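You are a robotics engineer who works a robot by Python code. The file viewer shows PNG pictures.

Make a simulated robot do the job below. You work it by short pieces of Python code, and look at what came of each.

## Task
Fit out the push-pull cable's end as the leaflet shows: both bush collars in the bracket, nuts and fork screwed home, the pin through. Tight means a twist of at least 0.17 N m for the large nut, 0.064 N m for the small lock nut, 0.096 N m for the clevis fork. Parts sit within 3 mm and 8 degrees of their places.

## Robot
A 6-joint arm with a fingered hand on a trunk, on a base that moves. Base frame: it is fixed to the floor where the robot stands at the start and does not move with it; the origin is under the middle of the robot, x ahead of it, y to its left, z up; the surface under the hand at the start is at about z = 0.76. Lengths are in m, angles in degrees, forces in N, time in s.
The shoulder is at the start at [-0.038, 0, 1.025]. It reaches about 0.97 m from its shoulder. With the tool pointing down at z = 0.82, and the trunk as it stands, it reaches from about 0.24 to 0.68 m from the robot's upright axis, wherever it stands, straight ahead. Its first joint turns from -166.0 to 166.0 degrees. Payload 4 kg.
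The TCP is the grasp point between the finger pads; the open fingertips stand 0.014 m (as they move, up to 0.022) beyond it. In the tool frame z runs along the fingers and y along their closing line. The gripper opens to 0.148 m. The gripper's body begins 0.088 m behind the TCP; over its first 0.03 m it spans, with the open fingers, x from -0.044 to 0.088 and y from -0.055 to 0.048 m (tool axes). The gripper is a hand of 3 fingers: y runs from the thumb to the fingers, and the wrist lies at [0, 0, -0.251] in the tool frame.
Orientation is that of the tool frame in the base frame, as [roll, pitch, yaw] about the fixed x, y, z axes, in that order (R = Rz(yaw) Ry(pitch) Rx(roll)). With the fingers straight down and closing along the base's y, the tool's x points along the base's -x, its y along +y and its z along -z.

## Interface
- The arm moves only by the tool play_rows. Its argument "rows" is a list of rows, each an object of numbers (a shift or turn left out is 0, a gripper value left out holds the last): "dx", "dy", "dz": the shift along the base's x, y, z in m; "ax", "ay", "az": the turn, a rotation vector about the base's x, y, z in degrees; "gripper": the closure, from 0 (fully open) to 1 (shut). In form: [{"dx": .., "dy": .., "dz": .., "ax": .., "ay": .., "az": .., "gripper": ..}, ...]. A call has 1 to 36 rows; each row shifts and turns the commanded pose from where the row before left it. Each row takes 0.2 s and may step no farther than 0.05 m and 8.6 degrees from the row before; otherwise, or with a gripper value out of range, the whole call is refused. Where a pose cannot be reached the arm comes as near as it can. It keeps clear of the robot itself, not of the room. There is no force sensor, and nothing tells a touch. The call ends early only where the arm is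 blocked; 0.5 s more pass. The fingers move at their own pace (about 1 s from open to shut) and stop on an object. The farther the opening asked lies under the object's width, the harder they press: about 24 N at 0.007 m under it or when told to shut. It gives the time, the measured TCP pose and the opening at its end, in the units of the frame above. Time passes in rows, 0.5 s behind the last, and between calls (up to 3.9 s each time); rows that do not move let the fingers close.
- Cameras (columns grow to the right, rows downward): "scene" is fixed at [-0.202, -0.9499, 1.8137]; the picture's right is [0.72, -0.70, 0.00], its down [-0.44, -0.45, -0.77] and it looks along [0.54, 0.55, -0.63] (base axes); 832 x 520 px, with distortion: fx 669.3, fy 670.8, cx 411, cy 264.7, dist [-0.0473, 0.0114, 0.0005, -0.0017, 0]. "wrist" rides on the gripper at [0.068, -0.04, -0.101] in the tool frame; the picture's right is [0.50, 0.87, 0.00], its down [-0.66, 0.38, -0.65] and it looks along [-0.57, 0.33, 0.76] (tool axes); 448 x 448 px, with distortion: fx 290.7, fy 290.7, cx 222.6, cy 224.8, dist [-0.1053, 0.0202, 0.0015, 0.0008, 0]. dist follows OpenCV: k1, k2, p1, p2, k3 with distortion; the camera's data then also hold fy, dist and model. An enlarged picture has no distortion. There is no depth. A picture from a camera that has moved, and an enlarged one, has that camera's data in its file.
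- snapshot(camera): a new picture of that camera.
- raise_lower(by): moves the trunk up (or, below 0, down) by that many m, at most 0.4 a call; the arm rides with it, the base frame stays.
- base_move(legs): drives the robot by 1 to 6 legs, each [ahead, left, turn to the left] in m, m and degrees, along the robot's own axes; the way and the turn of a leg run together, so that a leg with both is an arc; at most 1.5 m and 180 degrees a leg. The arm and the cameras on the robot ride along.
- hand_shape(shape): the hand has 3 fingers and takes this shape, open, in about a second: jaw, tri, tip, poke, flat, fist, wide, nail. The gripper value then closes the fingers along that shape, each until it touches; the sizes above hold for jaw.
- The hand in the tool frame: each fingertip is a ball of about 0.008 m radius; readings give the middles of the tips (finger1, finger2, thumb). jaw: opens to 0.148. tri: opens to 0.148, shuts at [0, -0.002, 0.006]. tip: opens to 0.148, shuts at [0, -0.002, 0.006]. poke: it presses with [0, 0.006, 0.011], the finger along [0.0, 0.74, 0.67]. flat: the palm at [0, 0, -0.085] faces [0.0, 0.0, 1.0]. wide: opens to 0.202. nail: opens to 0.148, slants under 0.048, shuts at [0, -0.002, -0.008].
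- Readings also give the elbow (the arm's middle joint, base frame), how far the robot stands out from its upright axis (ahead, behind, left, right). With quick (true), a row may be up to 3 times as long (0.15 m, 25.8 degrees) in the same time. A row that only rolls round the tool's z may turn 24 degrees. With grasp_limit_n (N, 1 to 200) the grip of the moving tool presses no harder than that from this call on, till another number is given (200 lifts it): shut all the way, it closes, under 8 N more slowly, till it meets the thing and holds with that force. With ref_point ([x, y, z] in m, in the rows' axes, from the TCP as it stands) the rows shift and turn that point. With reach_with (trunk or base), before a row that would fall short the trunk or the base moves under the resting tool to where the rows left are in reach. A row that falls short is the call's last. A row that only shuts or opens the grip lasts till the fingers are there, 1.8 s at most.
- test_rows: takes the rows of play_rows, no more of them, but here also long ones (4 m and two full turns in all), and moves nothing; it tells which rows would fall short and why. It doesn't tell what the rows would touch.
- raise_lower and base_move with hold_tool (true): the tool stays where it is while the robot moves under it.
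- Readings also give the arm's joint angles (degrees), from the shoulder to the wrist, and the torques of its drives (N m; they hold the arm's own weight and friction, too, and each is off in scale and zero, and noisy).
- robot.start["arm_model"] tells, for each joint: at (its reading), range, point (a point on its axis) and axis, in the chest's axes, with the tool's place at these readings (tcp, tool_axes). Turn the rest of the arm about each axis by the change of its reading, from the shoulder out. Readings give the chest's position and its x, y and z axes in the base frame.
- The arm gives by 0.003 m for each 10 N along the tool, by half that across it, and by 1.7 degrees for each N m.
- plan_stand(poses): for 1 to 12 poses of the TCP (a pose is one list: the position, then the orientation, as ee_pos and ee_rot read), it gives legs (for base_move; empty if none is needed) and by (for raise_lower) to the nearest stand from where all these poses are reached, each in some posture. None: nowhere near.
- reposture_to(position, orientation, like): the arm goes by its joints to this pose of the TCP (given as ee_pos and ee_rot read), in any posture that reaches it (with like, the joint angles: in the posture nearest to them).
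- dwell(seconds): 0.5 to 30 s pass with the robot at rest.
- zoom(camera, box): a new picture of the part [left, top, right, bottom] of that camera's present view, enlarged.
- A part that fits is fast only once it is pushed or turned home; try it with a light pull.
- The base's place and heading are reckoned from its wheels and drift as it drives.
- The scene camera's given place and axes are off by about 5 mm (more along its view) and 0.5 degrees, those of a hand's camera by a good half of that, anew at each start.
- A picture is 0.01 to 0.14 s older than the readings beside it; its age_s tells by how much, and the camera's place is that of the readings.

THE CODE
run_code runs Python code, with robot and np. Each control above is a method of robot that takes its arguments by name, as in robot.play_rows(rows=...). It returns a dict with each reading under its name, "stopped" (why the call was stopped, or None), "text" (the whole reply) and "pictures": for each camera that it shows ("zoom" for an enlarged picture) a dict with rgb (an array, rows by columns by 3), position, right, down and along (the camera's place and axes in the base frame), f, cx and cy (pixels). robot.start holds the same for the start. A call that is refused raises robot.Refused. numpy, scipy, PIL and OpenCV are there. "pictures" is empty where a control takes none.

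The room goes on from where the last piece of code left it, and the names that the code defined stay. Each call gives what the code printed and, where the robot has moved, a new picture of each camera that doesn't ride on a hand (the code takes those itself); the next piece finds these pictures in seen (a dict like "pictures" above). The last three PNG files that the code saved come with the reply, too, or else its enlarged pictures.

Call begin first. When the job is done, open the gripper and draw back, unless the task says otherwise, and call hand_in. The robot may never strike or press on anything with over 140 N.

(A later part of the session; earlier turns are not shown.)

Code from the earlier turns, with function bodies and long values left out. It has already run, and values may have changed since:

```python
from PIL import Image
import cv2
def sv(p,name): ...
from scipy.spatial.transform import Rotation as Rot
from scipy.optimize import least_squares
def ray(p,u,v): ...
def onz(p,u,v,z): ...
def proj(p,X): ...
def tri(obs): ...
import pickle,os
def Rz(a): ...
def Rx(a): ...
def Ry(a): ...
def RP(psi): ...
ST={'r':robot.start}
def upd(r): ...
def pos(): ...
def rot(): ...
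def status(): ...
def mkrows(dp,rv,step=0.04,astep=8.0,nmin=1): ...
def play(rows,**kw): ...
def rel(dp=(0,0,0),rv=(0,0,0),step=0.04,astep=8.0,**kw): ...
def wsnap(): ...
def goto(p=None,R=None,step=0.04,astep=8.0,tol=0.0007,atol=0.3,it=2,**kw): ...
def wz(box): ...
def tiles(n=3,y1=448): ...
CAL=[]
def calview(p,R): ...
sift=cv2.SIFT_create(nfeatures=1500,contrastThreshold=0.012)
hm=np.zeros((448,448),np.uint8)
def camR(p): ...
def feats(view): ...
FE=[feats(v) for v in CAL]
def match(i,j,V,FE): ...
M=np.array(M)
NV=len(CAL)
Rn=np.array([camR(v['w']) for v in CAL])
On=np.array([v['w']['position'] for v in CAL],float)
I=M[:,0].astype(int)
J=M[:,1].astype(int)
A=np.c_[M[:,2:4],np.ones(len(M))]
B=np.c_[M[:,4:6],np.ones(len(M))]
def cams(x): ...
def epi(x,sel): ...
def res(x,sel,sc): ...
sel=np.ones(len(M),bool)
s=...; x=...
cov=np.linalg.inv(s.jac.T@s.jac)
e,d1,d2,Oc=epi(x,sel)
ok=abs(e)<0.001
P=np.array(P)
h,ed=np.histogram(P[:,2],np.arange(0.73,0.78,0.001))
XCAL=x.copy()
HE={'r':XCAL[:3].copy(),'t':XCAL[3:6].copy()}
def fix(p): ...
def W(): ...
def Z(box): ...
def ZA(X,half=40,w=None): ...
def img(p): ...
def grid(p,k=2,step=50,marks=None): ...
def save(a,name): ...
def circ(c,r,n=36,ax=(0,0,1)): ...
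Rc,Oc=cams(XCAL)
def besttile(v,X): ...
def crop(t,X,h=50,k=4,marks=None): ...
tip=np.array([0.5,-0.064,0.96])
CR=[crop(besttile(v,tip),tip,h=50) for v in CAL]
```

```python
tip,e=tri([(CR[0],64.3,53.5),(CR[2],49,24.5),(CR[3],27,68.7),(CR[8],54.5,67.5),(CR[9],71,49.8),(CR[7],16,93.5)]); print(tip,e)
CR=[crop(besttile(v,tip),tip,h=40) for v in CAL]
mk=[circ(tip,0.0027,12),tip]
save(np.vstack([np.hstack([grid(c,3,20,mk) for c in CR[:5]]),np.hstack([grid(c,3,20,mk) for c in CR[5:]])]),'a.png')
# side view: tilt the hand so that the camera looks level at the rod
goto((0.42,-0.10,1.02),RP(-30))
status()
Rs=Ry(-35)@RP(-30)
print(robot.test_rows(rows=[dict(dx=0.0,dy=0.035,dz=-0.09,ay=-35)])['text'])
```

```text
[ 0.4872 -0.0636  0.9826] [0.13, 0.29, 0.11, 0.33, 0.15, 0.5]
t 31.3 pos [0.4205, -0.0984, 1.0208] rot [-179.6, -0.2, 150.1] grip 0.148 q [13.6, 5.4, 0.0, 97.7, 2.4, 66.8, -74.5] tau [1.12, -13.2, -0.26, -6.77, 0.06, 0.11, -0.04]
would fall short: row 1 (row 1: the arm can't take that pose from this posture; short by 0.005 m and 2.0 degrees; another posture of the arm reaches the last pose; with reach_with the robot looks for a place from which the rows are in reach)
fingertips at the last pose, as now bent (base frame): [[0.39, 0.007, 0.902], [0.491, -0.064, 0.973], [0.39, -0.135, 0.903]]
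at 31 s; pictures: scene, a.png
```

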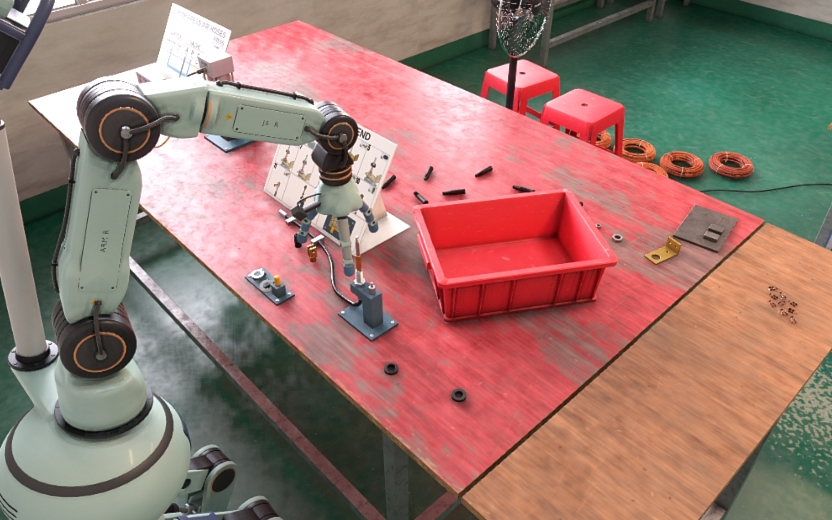

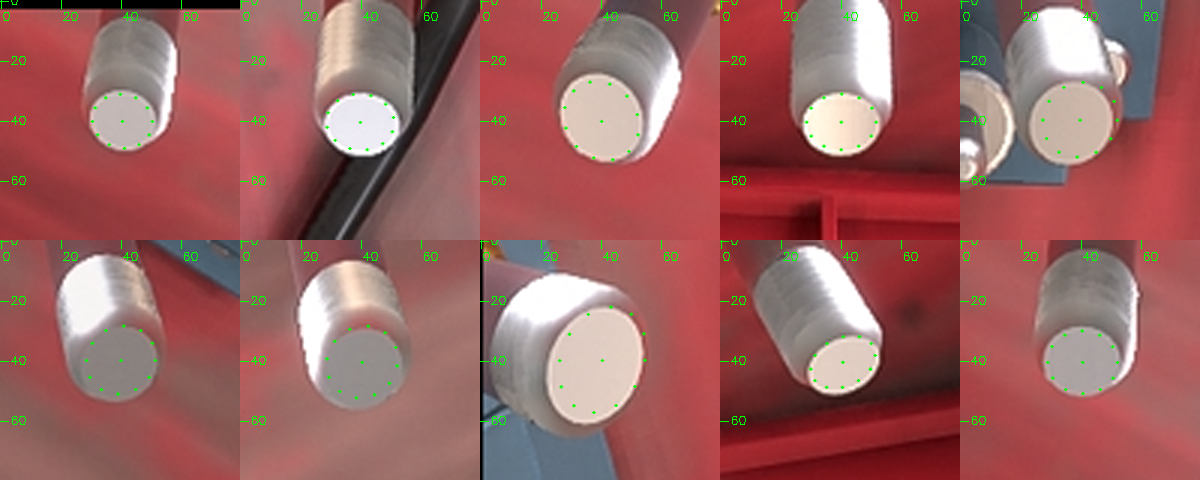

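```python
TIP=tip.copy()
goto((0.35,-0.115,1.02),RP(-30),it=0); goto((0.35,-0.115,0.90),RP(-30),it=0); status()
w=W(); sv(w,'a.png')
z1=ZA(TIP-[0,0,0.03],45,w); z2=ZA(TIP-[0,0,0.105],45,w)
def ruler(p,xy,zs,k=2):
    a=grid(p,k,0)
    for z in zs:
        u,v=proj(p,[xy[0],xy[1],z]); u=int((u+.5)*k);v=int((v+.5)*k)
        cv2.line(a,(u-5,v),(u+5,v),(0,255,0),1); cv2.putText(a,'%.3f'%z,(u+90,v+4),0,0.45,(0,255,0),1)
    return a
save(np.hstack([ruler(z,TIP,np.arange(0.83,1.0,0.005)) for z in (z1,z2)]),'b.png')
```

```text
t 33.5 pos [0.3506, -0.1127, 0.8952] rot [-179.8, 0.2, 150.2] grip 0.148 q [17.5, 5.7, 0.0, 121.1, 4.6, 42.8, -80.7] tau [0.88, -12.53, 0.08, -5.17, 0.05, 0.0, -0.01]
at 34 s; pictures: scene, a.png, b.png
```

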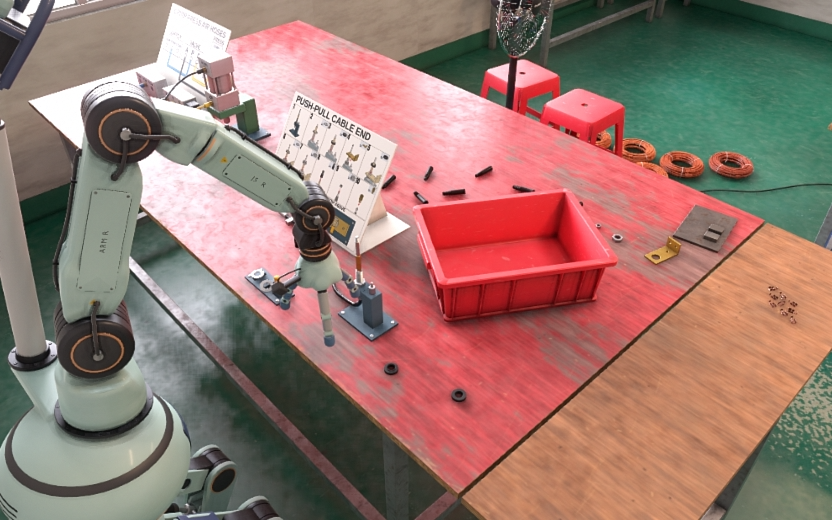

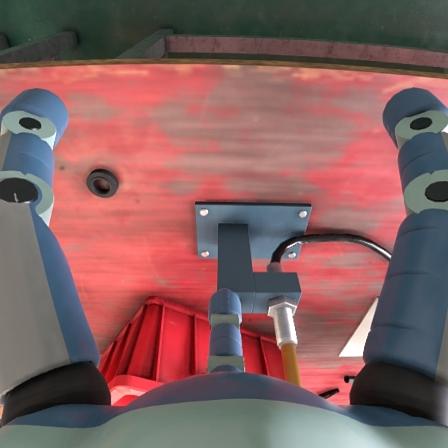

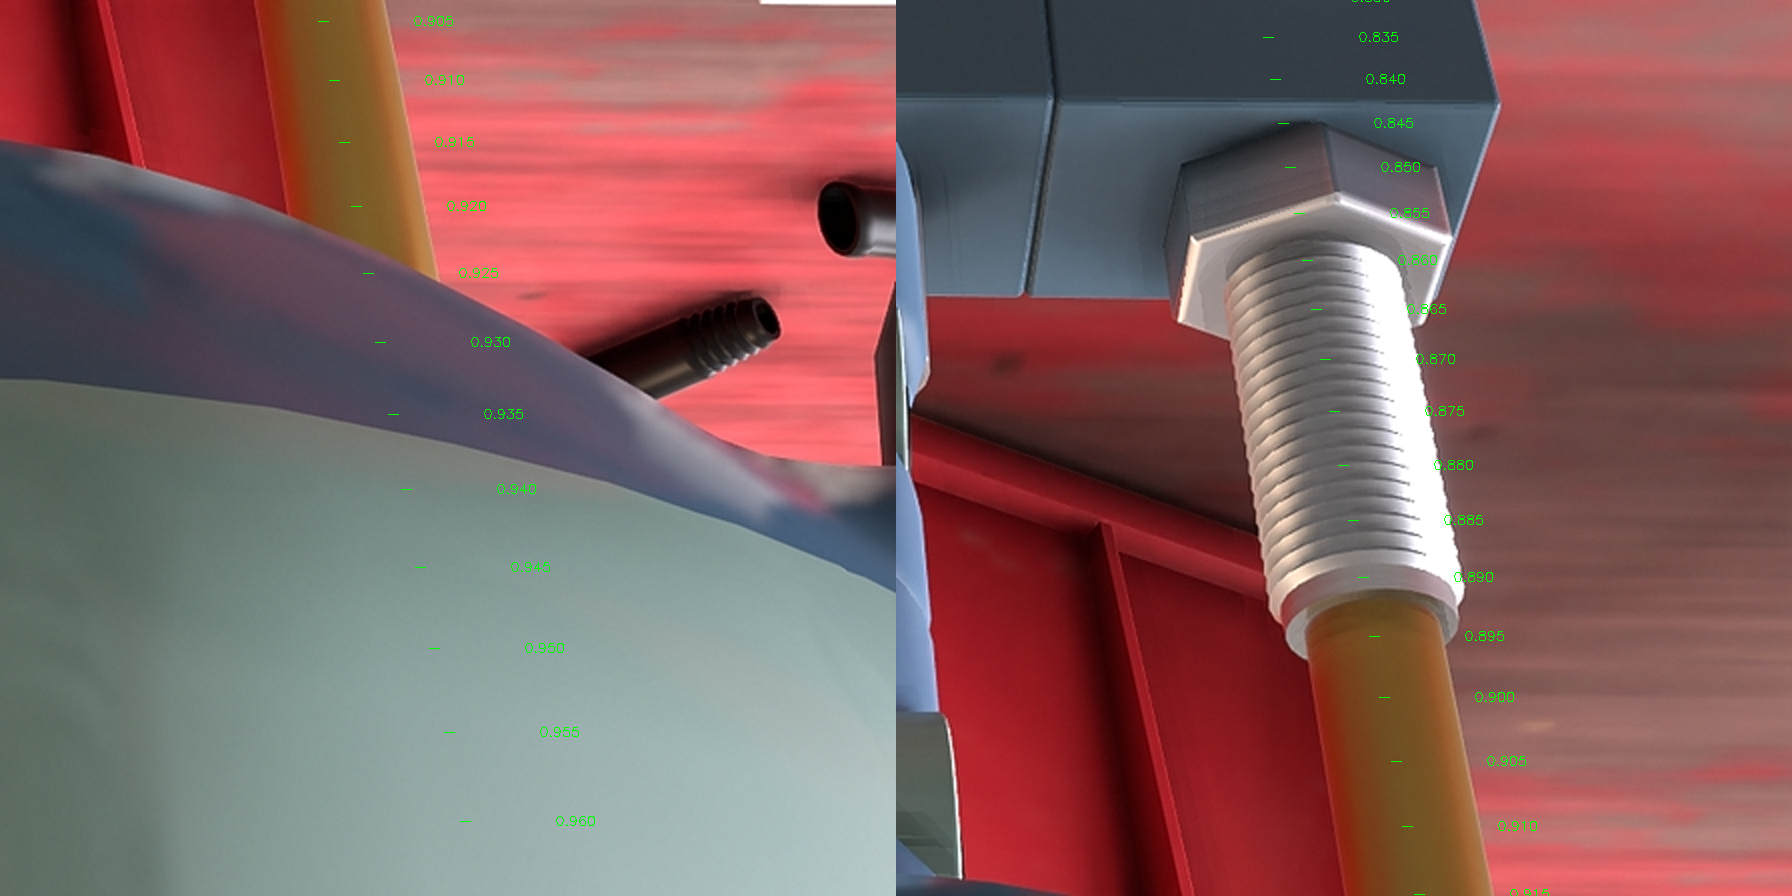

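```python
goto((0.35,-0.115,1.03),RP(-30),it=0); goto((0.38,0.15,0.95),RP(-30),it=0); status()
def grip(g,n=1,**kw):
    r=upd(robot.play_rows(rows=[dict(gripper=float(g))]+[dict(dx=0.0)]*(n-1),**kw)); return r
FT={}
for sh in ('jaw','nail','tip'):
    upd(robot.hand_shape(shape=sh)); FT[sh]=[]
    for g in (0,0.3,0.5,0.6,0.7,0.75,0.8,0.85,0.9,0.95,1.0):
        r=grip(g); FT[sh].append((g,r['grip_width'],np.array(r['fingertips']))); print(sh,g,r['grip_width'],r['fingertips'])
        if g==0.8: sv(W(),sh+'.png')
    grip(0.5)
```

```text
t 36.8 pos [0.379, 0.1519, 0.948] rot [-179.8, -0.1, 149.9] grip 0.148 q [-21.9, 6.6, 0.0, 109.4, -5.1, 54.3, -35.4] tau [-0.52, -13.34, -0.24, -6.26, 0.11, 0.0, -0.05]
jaw 0 0.148 [[0.0711, 0.041, 0.0061], [-0.0711, 0.0412, 0.0064], [0.0007, -0.0823, 0.0065]]
jaw 0.3 0.1018 [[0.051, 0.0292, 0.0054], [-0.051, 0.0297, 0.0063], [-0.0006, -0.0605, 0.0059]]
jaw 0.5 0.0674 [[0.0347, 0.0199, 0.005], [-0.0354, 0.02, 0.0053], [0.0005, -0.0425, 0.0047]]
jaw 0.6 0.0586 [[0.0316, 0.0183, 0.0056], [-0.0313, 0.0192, 0.0057], [-0.0002, -0.037, 0.0064]]
jaw 0.7 0.0445 [[0.026, 0.0155, 0.0047], [-0.0246, 0.0144, 0.0062], [-0.0002, -0.0303, 0.0061]]
jaw 0.75 0.036 [[0.0232, 0.0129, 0.0061], [-0.0222, 0.0132, 0.0059], [0.0, -0.0265, 0.0057]]
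jaw 0.8 0.0276 [[0.0153, 0.0088, 0.0037], [-0.0158, 0.0083, 0.0041], [0.0001, -0.0219, 0.0057]]
jaw 0.85 0.0208 [[0.0148, 0.0094, 0.0048], [-0.0147, 0.0092, 0.0062], [-0.0008, -0.0188, 0.006]]
jaw 0.9 0.0137 [[0.008, 0.0045, 0.0028], [-0.0076, 0.0048, 0.003], [0.0, -0.0104, 0.0035]]
jaw 0.95 0.0085 [[0.0069, 0.0045, 0.0035], [-0.0071, 0.0048, 0.0037], [0.0, -0.0094, 0.0043]]
jaw 1.0 0.0 [[0.0043, 0.0035, 0.0053], [-0.0054, 0.0033, 0.005], [0.0002, -0.0051, 0.0054]]
nail 0 0.1479 [[0.0722, 0.0406, 0.0064], [-0.071, 0.0412, 0.0056], [0.0, -0.0821, 0.0059]]
nail 0.3 0.1018 [[0.0504, 0.0298, 0.0064], [-0.0509, 0.0299, 0.0059], [0.0002, -0.0606, 0.0055]]
nail 0.5 0.0735 [[0.0379, 0.0223, 0.0062], [-0.0388, 0.0221, 0.006], [-0.0005, -0.0453, 0.0058]]
nail 0.6 0.0587 [[0.0329, 0.0178, -0.0011], [-0.0326, 0.0181, -0.0011], [0.0001, -0.037, -0.001]]
nail 0.7 0.0461 [[0.0246, 0.0145, -0.0085], [-0.0248, 0.0131, -0.0094], [0.0, -0.0313, -0.0084]]
nail 0.75 0.0354 [[0.0195, 0.0118, -0.0084], [-0.0206, 0.0119, -0.0108], [-0.0001, -0.025, -0.0088]]
nail 0.8 0.027 [[0.0161, 0.0091, -0.0098], [-0.0159, 0.0099, -0.0086], [0.0004, -0.0201, -0.0084]]
nail 0.85 0.02 [[0.0132, 0.0085, -0.0098], [-0.0146, 0.0081, -0.0097], [0.0005, -0.0165, -0.0087]]
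nail 0.9 0.0136 [[0.0092, 0.0058, -0.0096], [-0.0102, 0.0054, -0.0106], [0.0003, -0.014, -0.0092]]
nail 0.95 0.0077 [[0.0102, 0.0055, -0.0087], [-0.0085, 0.0049, -0.0089], [-0.0002, -0.0117, -0.0097]]
nail 1.0 0.0001 [[0.0058, 0.0026, -0.0079], [-0.0052, 0.004, -0.0077], [0.0003, -0.006, -0.009]]
tip 0 0.1475 [[0.071, 0.0416, 0.006], [-0.0707, 0.0409, 0.0068], [0.0003, -0.0824, 0.0061]]
tip 0.3 0.1022 [[0.0522, 0.0298, 0.0053], [-0.051, 0.0286, 0.006], [0.0008, -0.0598, 0.0062]]
tip 0.5 0.0728 [[0.0384, 0.0225, 0.0054], [-0.0387, 0.0219, 0.006], [-0.0001, -0.0448, 0.0063]]
tip 0.6 0.0579 [[0.0314, 0.0179, 0.0067], [-0.0319, 0.0178, 0.0058], [0.0005, -0.0365, 0.0063]]
tip 0.7 0.0431 [[0.0234, 0.0129, 0.0054], [-0.0232, 0.0137, 0.0052], [-0.0003, -0.027, 0.0047]]
tip 0.75 0.0368 [[0.0209, 0.0116, 0.0052], [-0.0209, 0.0114, 0.005], [-0.0007, -0.0252, 0.0052]]
tip 0.8 0.0277 [[0.0187, 0.0098, 0.005], [-0.0187, 0.0117, 0.0058], [-0.0003, -0.0223, 0.0058]]
tip 0.85 0.0224 [[0.0153, 0.008, 0.0049], [-0.0138, 0.0088, 0.0047], [0.0003, -0.0179, 0.0045]]
tip 0.9 0.0146 [[0.0104, 0.0062, 0.004], [-0.0098, 0.0057, 0.0035], [0.0, -0.0131, 0.0051]]
tip 0.95 0.0067 [[0.0059, 0.0029, 0.0039], [-0.0069, 0.0032, 0.0039], [0.0001, -0.0093, 0.0048]]
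tip 1.0 0.0 [[0.0054, 0.0045, 0.0061], [-0.0054, 0.004, 0.0057], [-0.0003, -0.0051, 0.0057]]
at 77 s; pictures: scene, jaw.png, nail.png, tip.png
```

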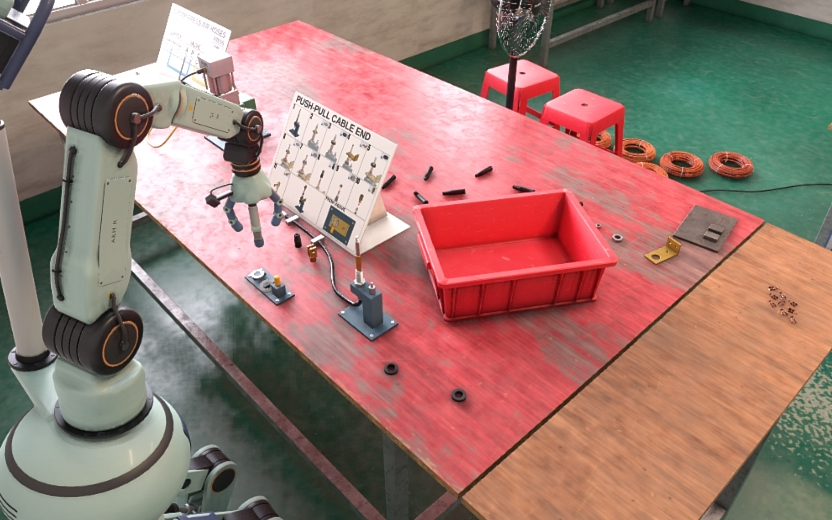

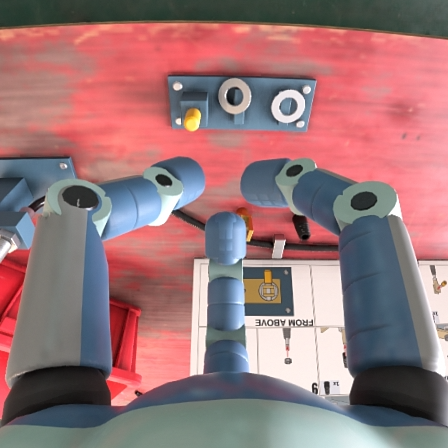

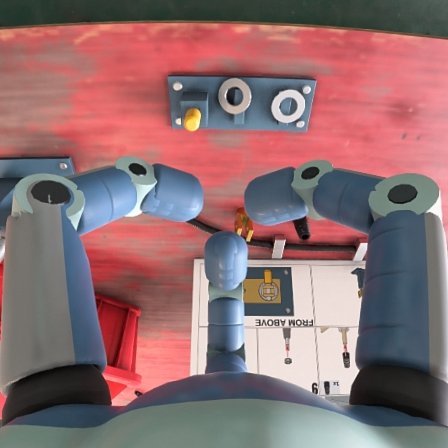

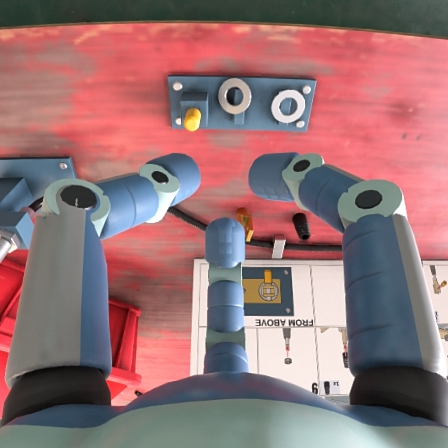

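```python
upd(robot.hand_shape(shape='jaw')); grip(0,2)
def settle():
    return rel((0,0,0))
HV=[]
def hview(p,R,X,half=60):
    goto(p,R,it=0); robot.dwell(seconds=0.5); settle(); status(); w=W(); z=ZA(X,half,w); HV.append(z); return z
Xh=np.array([0.392,0.175,0.775])
hview((0.385,0.175,0.87),RP(-30),Xh,70)
hview((0.385,0.175,0.88),RP(-120),Xh,70)
hview((0.385,0.175,0.88),RP(50),Xh,70)
save(np.hstack([grid(z,2) for z in HV[:2]]),'a.png'); save(grid(HV[2],2),'b.png')
```

```text
t 80.5 pos [0.3895, 0.1717, 0.871] rot [179.8, -0.1, 150.0] grip 0.1465 q [-23.0, 15.5, 0.0, 111.1, -5.9, 43.5, -33.2] tau [-0.98, -14.85, -0.2, -5.88, 0.07, 0.07, -0.06]
t 84.2 pos [0.3839, 0.1749, 0.8806] rot [179.9, 0.0, 59.9] grip 0.1465 q [-24.0, 14.2, 0.0, 111.3, -6.4, 44.8, 58.3] tau [-0.99, -14.69, 0.21, -5.58, 0.1, 0.06, -0.08]
t 90.0 pos [0.3835, 0.1772, 0.8805] rot [-179.8, 0.1, -129.8] grip 0.1465 q [-24.2, 14.1, 0.0, 111.6, -6.6, 44.4, -111.7] tau [-0.76, -14.64, -0.13, -5.86, 0.04, -0.01, -0.04]
at 90 s; pictures: scene, a.png, b.png
```

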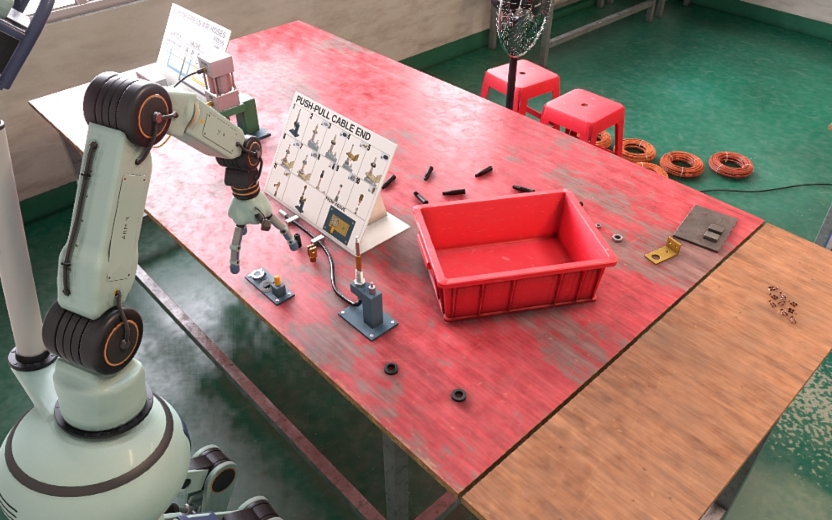

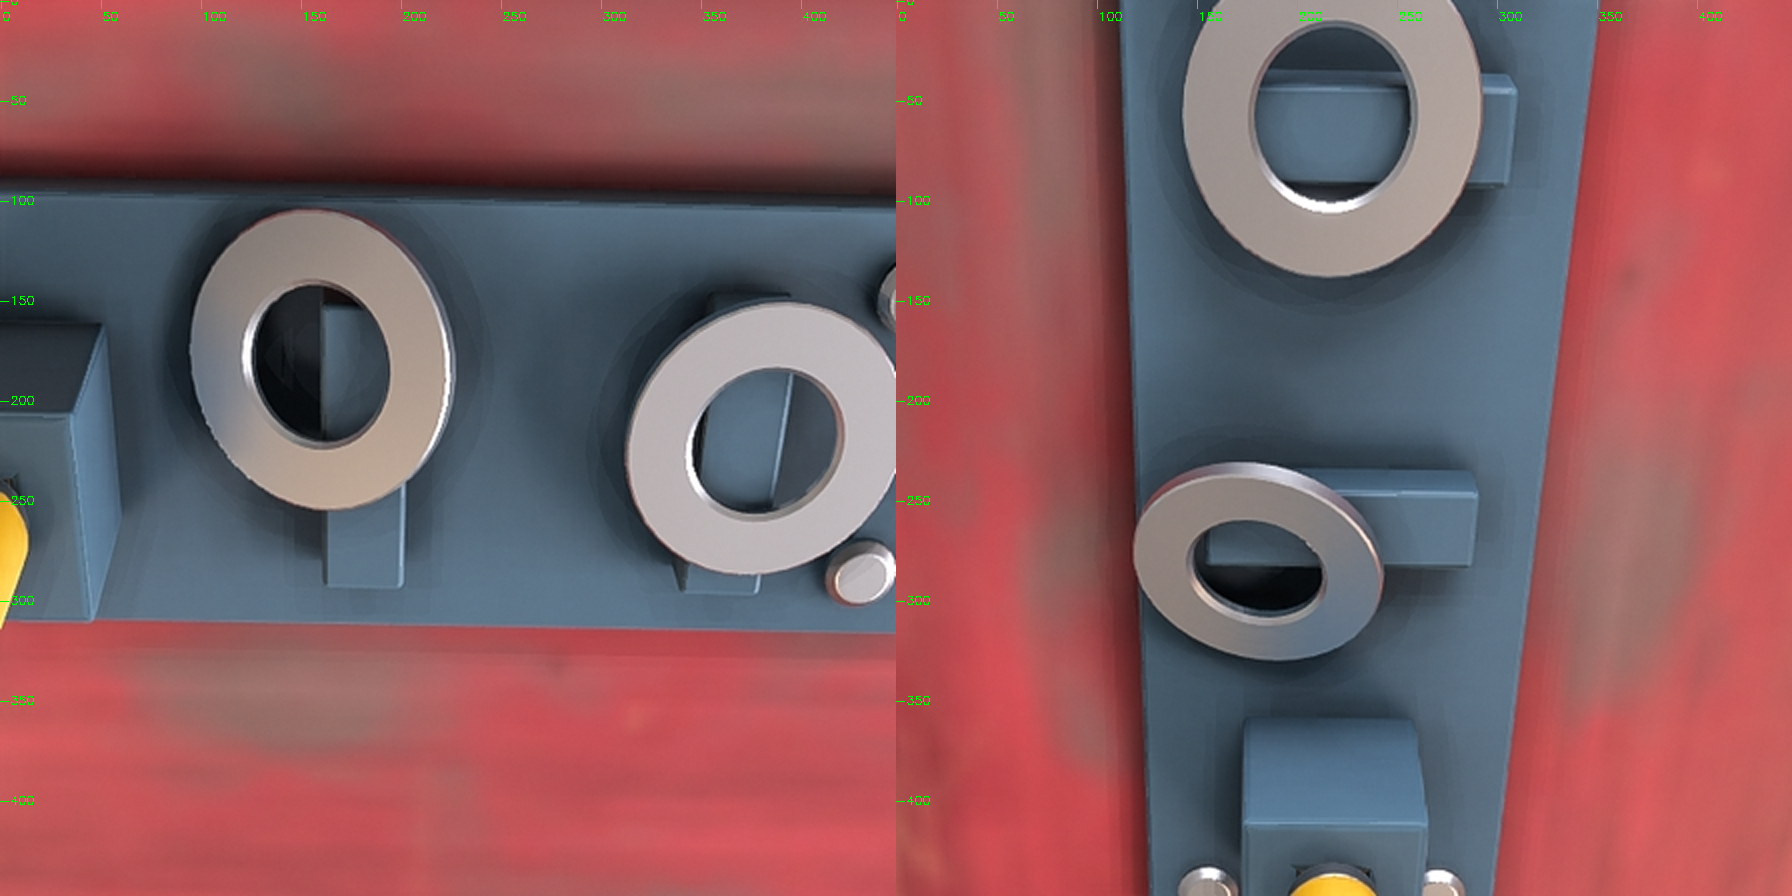

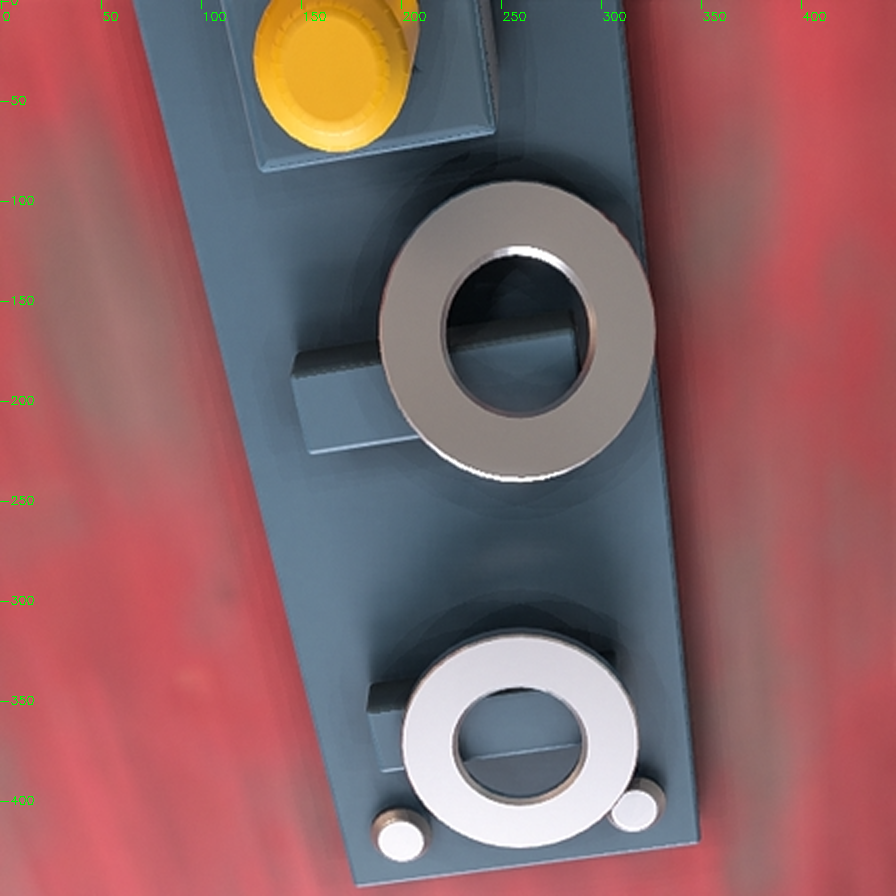

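```python
def nrm(a,b):
    n=np.array([a,b,1.]); return n/np.linalg.norm(n)
def fitring(obs,c0,radii,n0=(0,0),fixn=False,fixr=False,fixz=None):
    # obs: list of (picture, ring index, [(u,v),...])
    rays=[(k,[ray(p,u,v) for u,v in pts]) for p,k,pts in obs]
    def un(x):
        c=x[:3].copy()
        if fixz is not None: c[2]=fixz
        return c,nrm(*(n0 if fixn else x[3:5])),(np.array(radii) if fixr else x[5:])
    def f(x):
        c,n,rr=un(x); out=[]
        for k,rs in rays:
            for o,d in rs:
                X=o+d*((c-o)@n)/(d@n); out.append(np.linalg.norm(X-c)-rr[k])
        return np.r_[np.array(out)*1000,(x-x0)*1e-3]
    x0=np.r_[c0,n0,radii]; s=least_squares(f,x0,x_scale=np.r_[[1e-3]*3,[.02]*2,[1e-3]*len(radii)],loss='soft_l1',f_scale=0.3)
    c,n,rr=un(s.x); return c,n,rr,float(np.sqrt(np.mean(s.fun[:-len(x0)]**2)))
obs=[(HV[0],0,[(95,178),(155,104.5),(224,185),(163,254)]),(HV[0],1,[(121,178),(195,186),(155,140),(161,224)]),
(HV[1],0,[(119,275),(243,290),(175,238),(190,329)]),(HV[1],1,[(146,280),(215,287),(175,260),(183,312)]),
(HV[2],0,[(189,168),(327,165),(258,90),(260,238)]),(HV[2],1,[(220,168),(298,168),(259,123),(259,208)])]
w2=fitring(obs,[0.385,0.16,0.775],[0.015,0.0085],(-.2,-.4)); print(w2)
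obs=[(HV[0],0,[(314,228),(383,152),(372,287),(440,250)]),(HV[0],1,[(342,226),(422,217),(386,184),(377,260)]),
(HV[1],0,[(144,55),(292,55),(216,138)]),(HV[1],1,[(176,58),(260,58),(218,9),(216,106)]),
(HV[2],0,[(202,370),(318,370),(260,317),(260,423)]),(HV[2],1,[(227,372),(294,372),(260,344),(260,402)])]
w1=fitring(obs,[0.39,0.205,0.775],[0.015,0.0085]); print(w1)
mk=[circ(w[0],r,24,w[1]) for w in (w1,w2) for r in w[2]]
save(np.hstack([grid(z,1.4,50,mk) for z in HV]),'a.png')
print('ridge2 far corners',tri([(HV[0],163,292),(HV[1],287,283),(HV[2],146,189)]),tri([(HV[0],200,292),(HV[1],290,246),(HV[2],154,226)]))
print('ridge2 near',tri([(HV[0],162,153),(HV[1],156,282),(HV[2],286,166)]))
print('screw',tri([(HV[0],431,287),(HV[2],200,420)]))
print('block corners',tri([(HV[0],36,206),(HV[1],174,412),(HV[2],246,65)]),tri([(HV[0],45,309),(HV[1],265,412),(HV[2],130,84)]))
```

```text
(array([0.3815, 0.1609, 0.7735]), array([-0.0924, -0.3819,  0.9196]), array([0.0159, 0.009 ]), 0.563118200469988)
(array([0.3896, 0.2123, 0.7758]), array([-0.0278, -0.0105,  0.9996]), array([0.0156, 0.0089]), 0.5380102166391946)
ridge2 far corners (array([0.4082, 0.1614, 0.7731]), [1.06, 0.5, 0.74]) (array([0.4086, 0.1705, 0.7722]), [1.02, 0.41, 0.69])
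ridge2 near (array([0.3752, 0.1618, 0.7732]), [0.93, 0.52, 0.68])
screw (array([0.409 , 0.2277, 0.7691]), [0.77, 0.77])
block corners (array([0.3797, 0.1361, 0.7928]), [0.87, 0.44, 0.62]) (array([0.4029, 0.1356, 0.7923]), [1.05, 0.47, 0.69])
at 90 s; pictures: a.png
```

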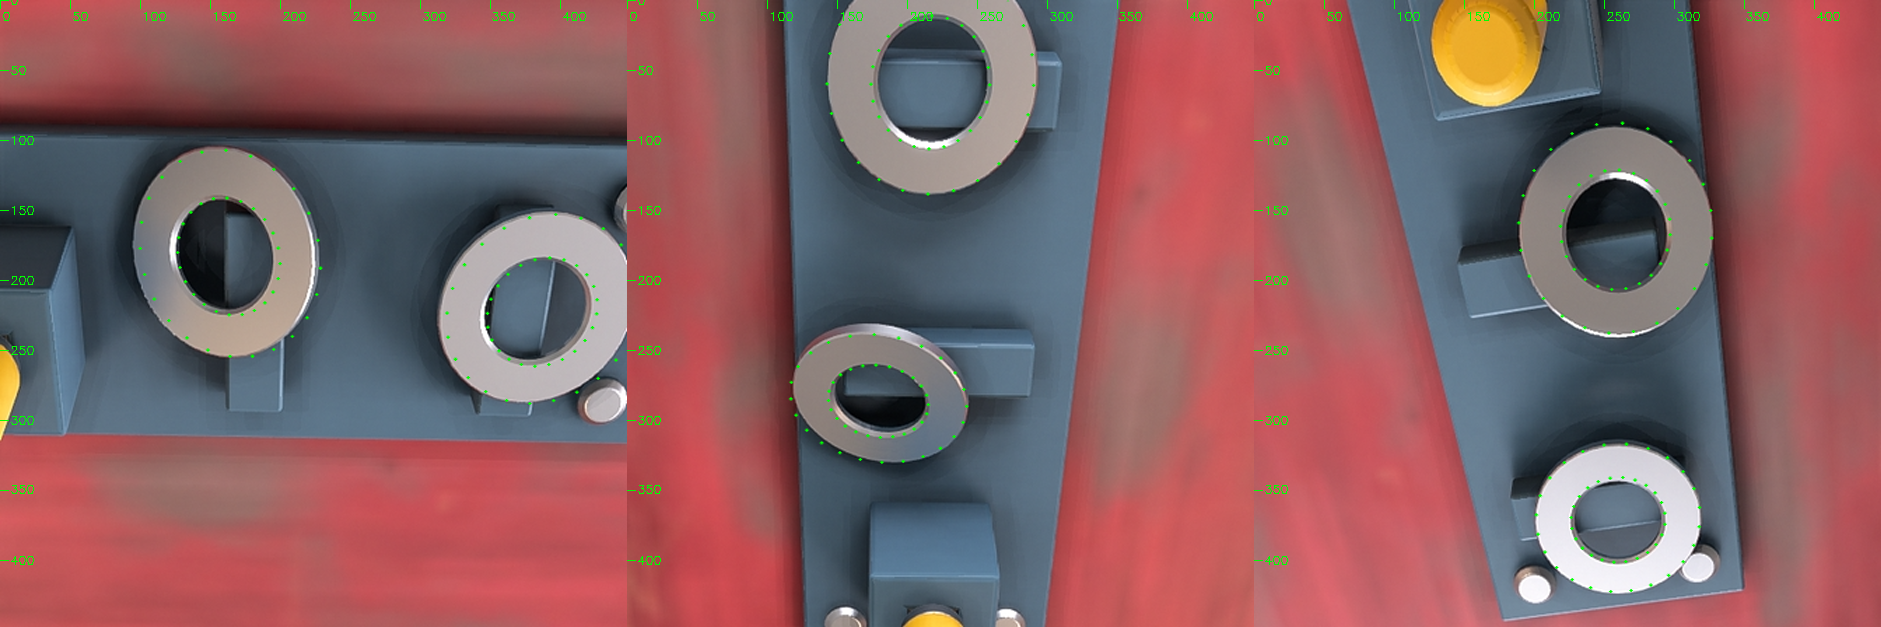

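```python
print('ridge1',tri([(HV[0],341,295),(HV[1],307,92),(HV[2],184,356)]),tri([(HV[0],378,295),(HV[1],309,45),(HV[2],190,386)]))
print([onz(HV[0],u,v,0.773) for u,v in ((355,153),(394,153))],onz(HV[2],306,338,0.773), onz(HV[2],317,403,0.769))
goto((0.3896,0.2123,0.86),RP(0),it=1); r=grip(0.68,5); status(); print(r['fingertips'])
def tipsW(r=None):
    r=ST['r'] if r is None else r
    return pos()+np.array(r['fingertips'])@rot().T
def sph(p,c,r):
    d=c-np.array(p['position']); return circ(c,r,24,d)
z=Z([110,120,340,350]); w=W()
mk=[sph(z,c,0.008) for c in tipsW()]+[tipsW()]
save(grid(z,2,50,mk),'a.png')
```

```text
ridge1 (array([0.4092, 0.2051, 0.7728]), [0.99, 0.61, 0.77]) (array([0.4092, 0.2142, 0.7729]), [0.96, 0.3, 0.72])
[array([0.3749, 0.2036, 0.773 ]), array([0.3749, 0.2123, 0.773 ])] [0.3762 0.2061 0.773 ] [0.3759 0.2285 0.769 ]
t 95.0 pos [0.3886, 0.2131, 0.8603] rot [-180.0, 0.1, 180.0] grip 0.0476 q [-27.8, 18.8, 0.0, 108.1, -7.3, 43.7, -57.3] tau [-1.12, -15.67, 0.19, -5.54, 0.06, 0.01, -0.05]
[[0.027, 0.016, 0.0057], [-0.0273, 0.0159, 0.0058], [0.0008, -0.0322, 0.0062]]
at 95 s; pictures: scene, a.png
```

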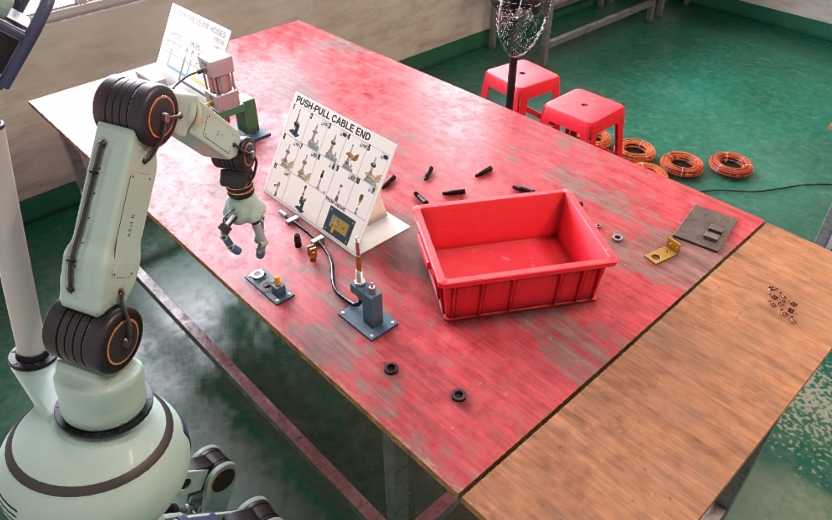

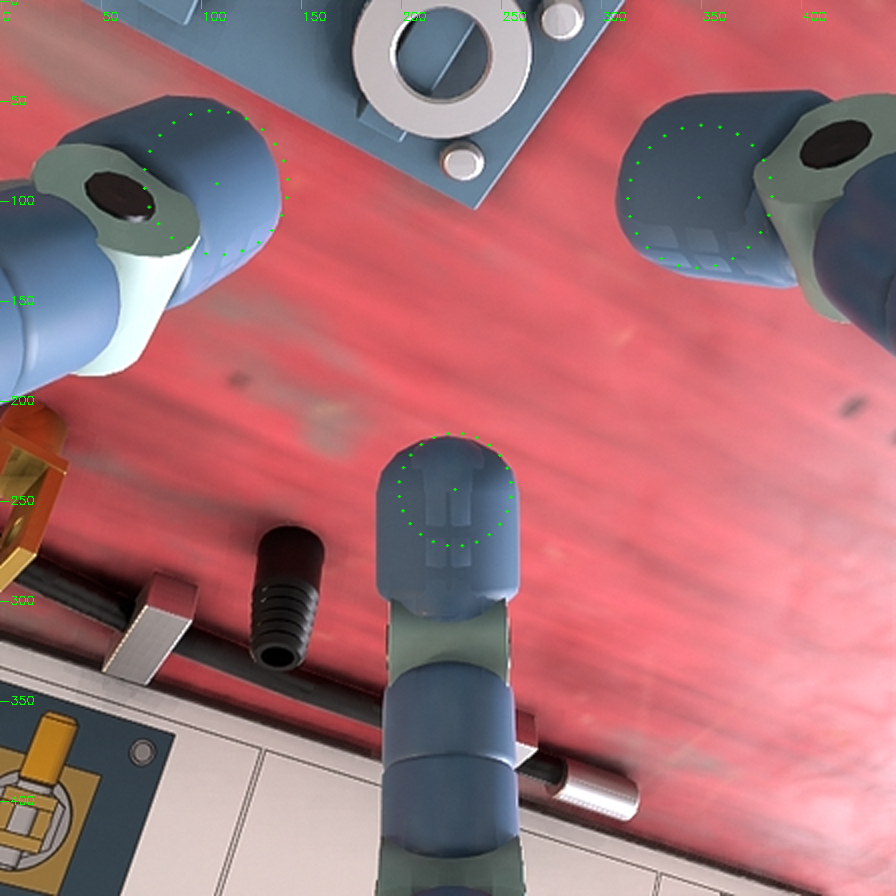

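```python
from scipy.ndimage import map_coordinates, gaussian_filter
def edgepts(p,c,r,n=(0,0,1),N=48,win=6,minG=3.0):
    a=gaussian_filter(img(p).astype(float),(0.8,0.8,0)); H_,W_=a.shape[:2]
    uv=proj(p,circ(c,r,N,n)); uv2=proj(p,circ(c,r*1.01,N,n)); tg=np.roll(uv,-1,0)-np.roll(uv,1,0)
    nn=np.c_[tg[:,1],-tg[:,0]]; nn/=np.linalg.norm(nn,axis=1)[:,None]; s=np.arange(-win,win+.01,0.25); out=[]
    for q,m in zip(uv,nn):
        P=q+np.outer(s,m)
        if P.min()<1 or P[:,0].max()>W_-2 or P[:,1].max()>H_-2: continue
        pr=np.stack([map_coordinates(a[:,:,k],[P[:,1],P[:,0]],order=1) for k in range(3)],1)
        g=np.linalg.norm(np.gradient(pr,0.25,axis=0),axis=1); k=g.argmax()
        if g[k]>minG and 0<k<len(s)-1: out.append(tuple(P[k]))
    return out
def autoring(ps,c,radii,n=(0,0,1),wins=(10,5,3),**kw):
    c=np.array(c,float); n=np.array(n,float); radii=np.array(radii,float)
    for win in wins:
        obs=[(p,k,edgepts(p,c,r,n,win=win)) for p in ps for k,r in enumerate(radii)]
        c,n,radii,e=fitring(obs,c,radii,(n[0]/n[2],n[1]/n[2]),**kw)
    return c,n,radii,e
def intool(X): return rot().T@(np.array(X)-pos())
goto((0.3896,0.2123,0.86),RP(37),it=0); grip(0.72,3)
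goto((0.3896,0.2123,0.803),RP(37),step=0.02,it=1); robot.dwell(seconds=0.5); settle(); status()
z=ZA(w1[0],60)
f=autoring([z],w1[0],[0.0156,0.0088],fixn=True,fixz=0.7758); print(f)
f2=autoring([z],f[0],[0.0156],fixn=True,fixr=True); print(f2)
save(grid(z,2,50,[circ(f[0],r,24) for r in f[2]]),'a.png'); sv(W(),'b.png'); print(ST['r']['fingertips'])
```

```text
t 100.1 pos [0.3902, 0.2116, 0.8018] rot [179.9, 0.0, -143.0] grip 0.0423 q [-27.1, 25.1, 0.0, 109.3, -8.2, 36.2, -93.7] tau [-1.53, -16.71, 0.16, -5.09, 0.07, 0.05, -0.06]
(array([0.3901, 0.2114, 0.7758]), array([0., 0., 1.]), array([0.0157, 0.0087]), 0.22445677953395993)
(array([0.3901, 0.2107, 0.7768]), array([0., 0., 1.]), array([0.0156]), 0.11743751967029423)
[[0.025, 0.0136, 0.0045], [-0.0248, 0.0139, 0.0048], [0.0003, -0.0291, 0.0059]]
at 100 s; pictures: scene, a.png, b.png
```

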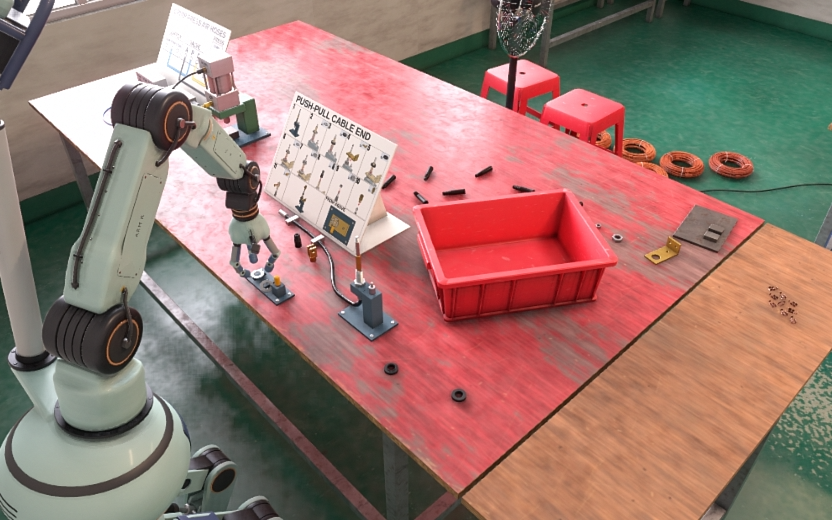

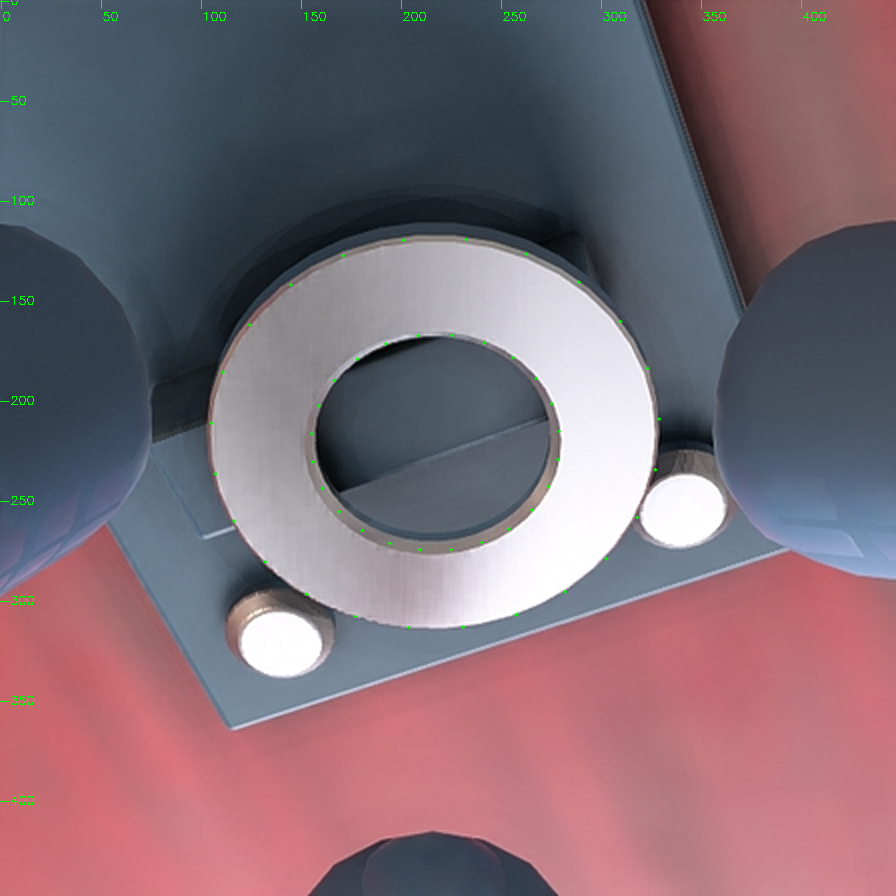

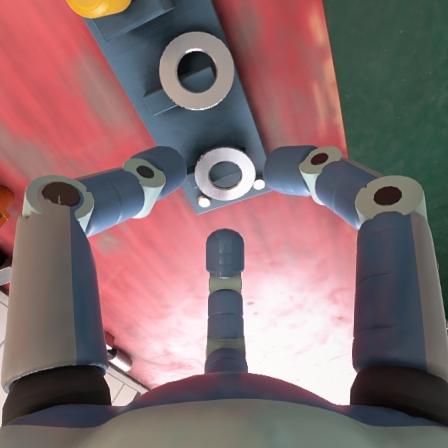

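```python
goto((0.3901,0.2114,0.786),RP(37),step=0.008,it=0); status()
goto((0.3901,0.2114,0.7802),RP(37),step=0.004,it=1,tol=0.0006); status()
z=ZA(w1[0],60); f=autoring([z],f[0],[0.0157,0.0087],fixn=True,fixz=0.7758); print(f)
a1=grid(z,2,50)
r=grip(1.0,4,grasp_limit_n=6); status(); print(r['fingertips'])
z=ZA(w1[0],60); save(np.hstack([a1,grid(z,2,50)]),'a.png')
```

```text
t 100.9 pos [0.3892, 0.2127, 0.7851] rot [-179.8, -0.3, -143.0] grip 0.0423 q [-27.1, 27.1, 0.0, 109.5, -9.3, 34.4, -92.6] tau [-1.34, -17.4, 0.15, -4.75, 0.01, -0.04, -0.06]
t 102.3 pos [0.3901, 0.2112, 0.7808] rot [-179.9, 0.4, -143.0] grip 0.0428 q [-26.8, 27.4, 0.0, 109.9, -9.0, 32.9, -93.0] tau [-1.69, -14.77, -0.04, -2.79, 0.33, 0.38, 0.0]
(array([0.3914, 0.2122, 0.7758]), array([0., 0., 1.]), array([0.0157, 0.009 ]), 0.06434203058280151)
t 103.7 pos [0.3889, 0.2115, 0.7798] rot [179.8, 0.3, -143.1] grip 0.028 q [-26.7, 27.5, 0.0, 110.0, -8.5, 33.0, -93.5] tau [-0.67, -15.32, 0.04, -4.87, -0.05, -0.22, -0.1]
[[0.0205, 0.0124, 0.0056], [-0.0175, 0.0104, 0.0048], [-0.0002, -0.0208, 0.0053]]
at 104 s; pictures: scene, a.png
```

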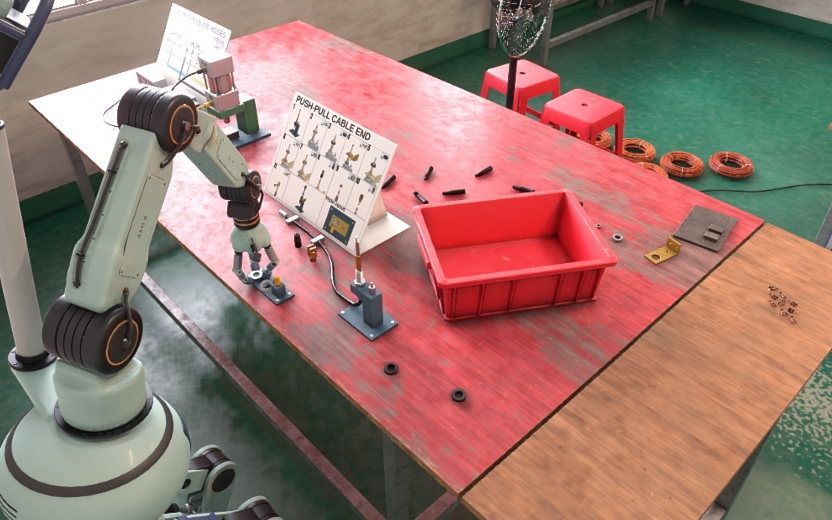

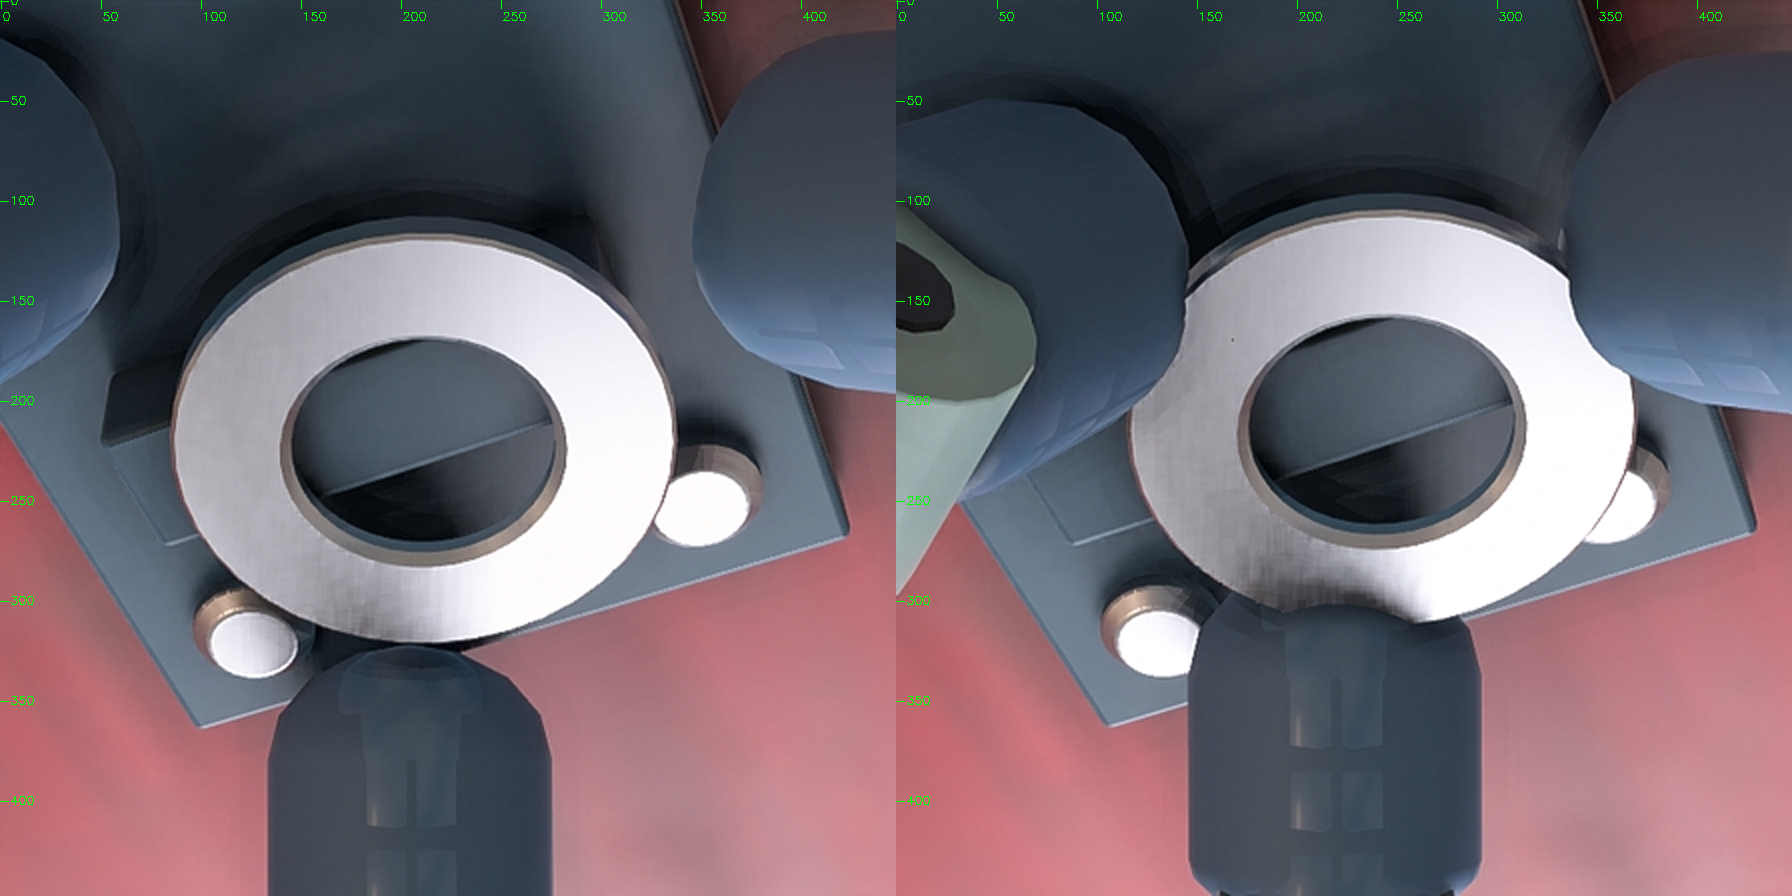

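```python
rel((0,0,0.016),step=0.004); rel((0,0,0.05),step=0.015); robot.dwell(seconds=0.5); settle(); status(); print(ST['r']['fingertips'])
c0=pos()+rot()@np.array([0.001,0,0.004])
z=ZA(c0,60)
f=autoring([z],c0,[0.0157,0.009],wins=(20,10,4,3),fixr=True); print(f,intool(f[0]))
save(grid(z,2,50,[circ(f[0],r,24,f[1]) for r in f[2]]),'a.png')
```

```text
t 106.8 pos [0.3905, 0.2123, 0.8457] rot [179.7, 0.1, -143.1] grip 0.0278 q [-27.4, 20.3, 0.0, 108.6, -7.2, 41.5, -94.6] tau [-1.05, -15.63, 0.3, -5.42, 0.04, 0.1, -0.05]
[[0.0204, 0.0118, 0.0063], [-0.0191, 0.0107, 0.0051], [-0.0002, -0.0208, 0.0053]]
(array([0.3891, 0.2147, 0.8401]), array([-0.0078,  0.0137,  0.9999]), array([0.0157, 0.009 ]), 0.11540496114764034) [-0.0003  0.0027  0.0056]
at 107 s; pictures: scene, a.png
```

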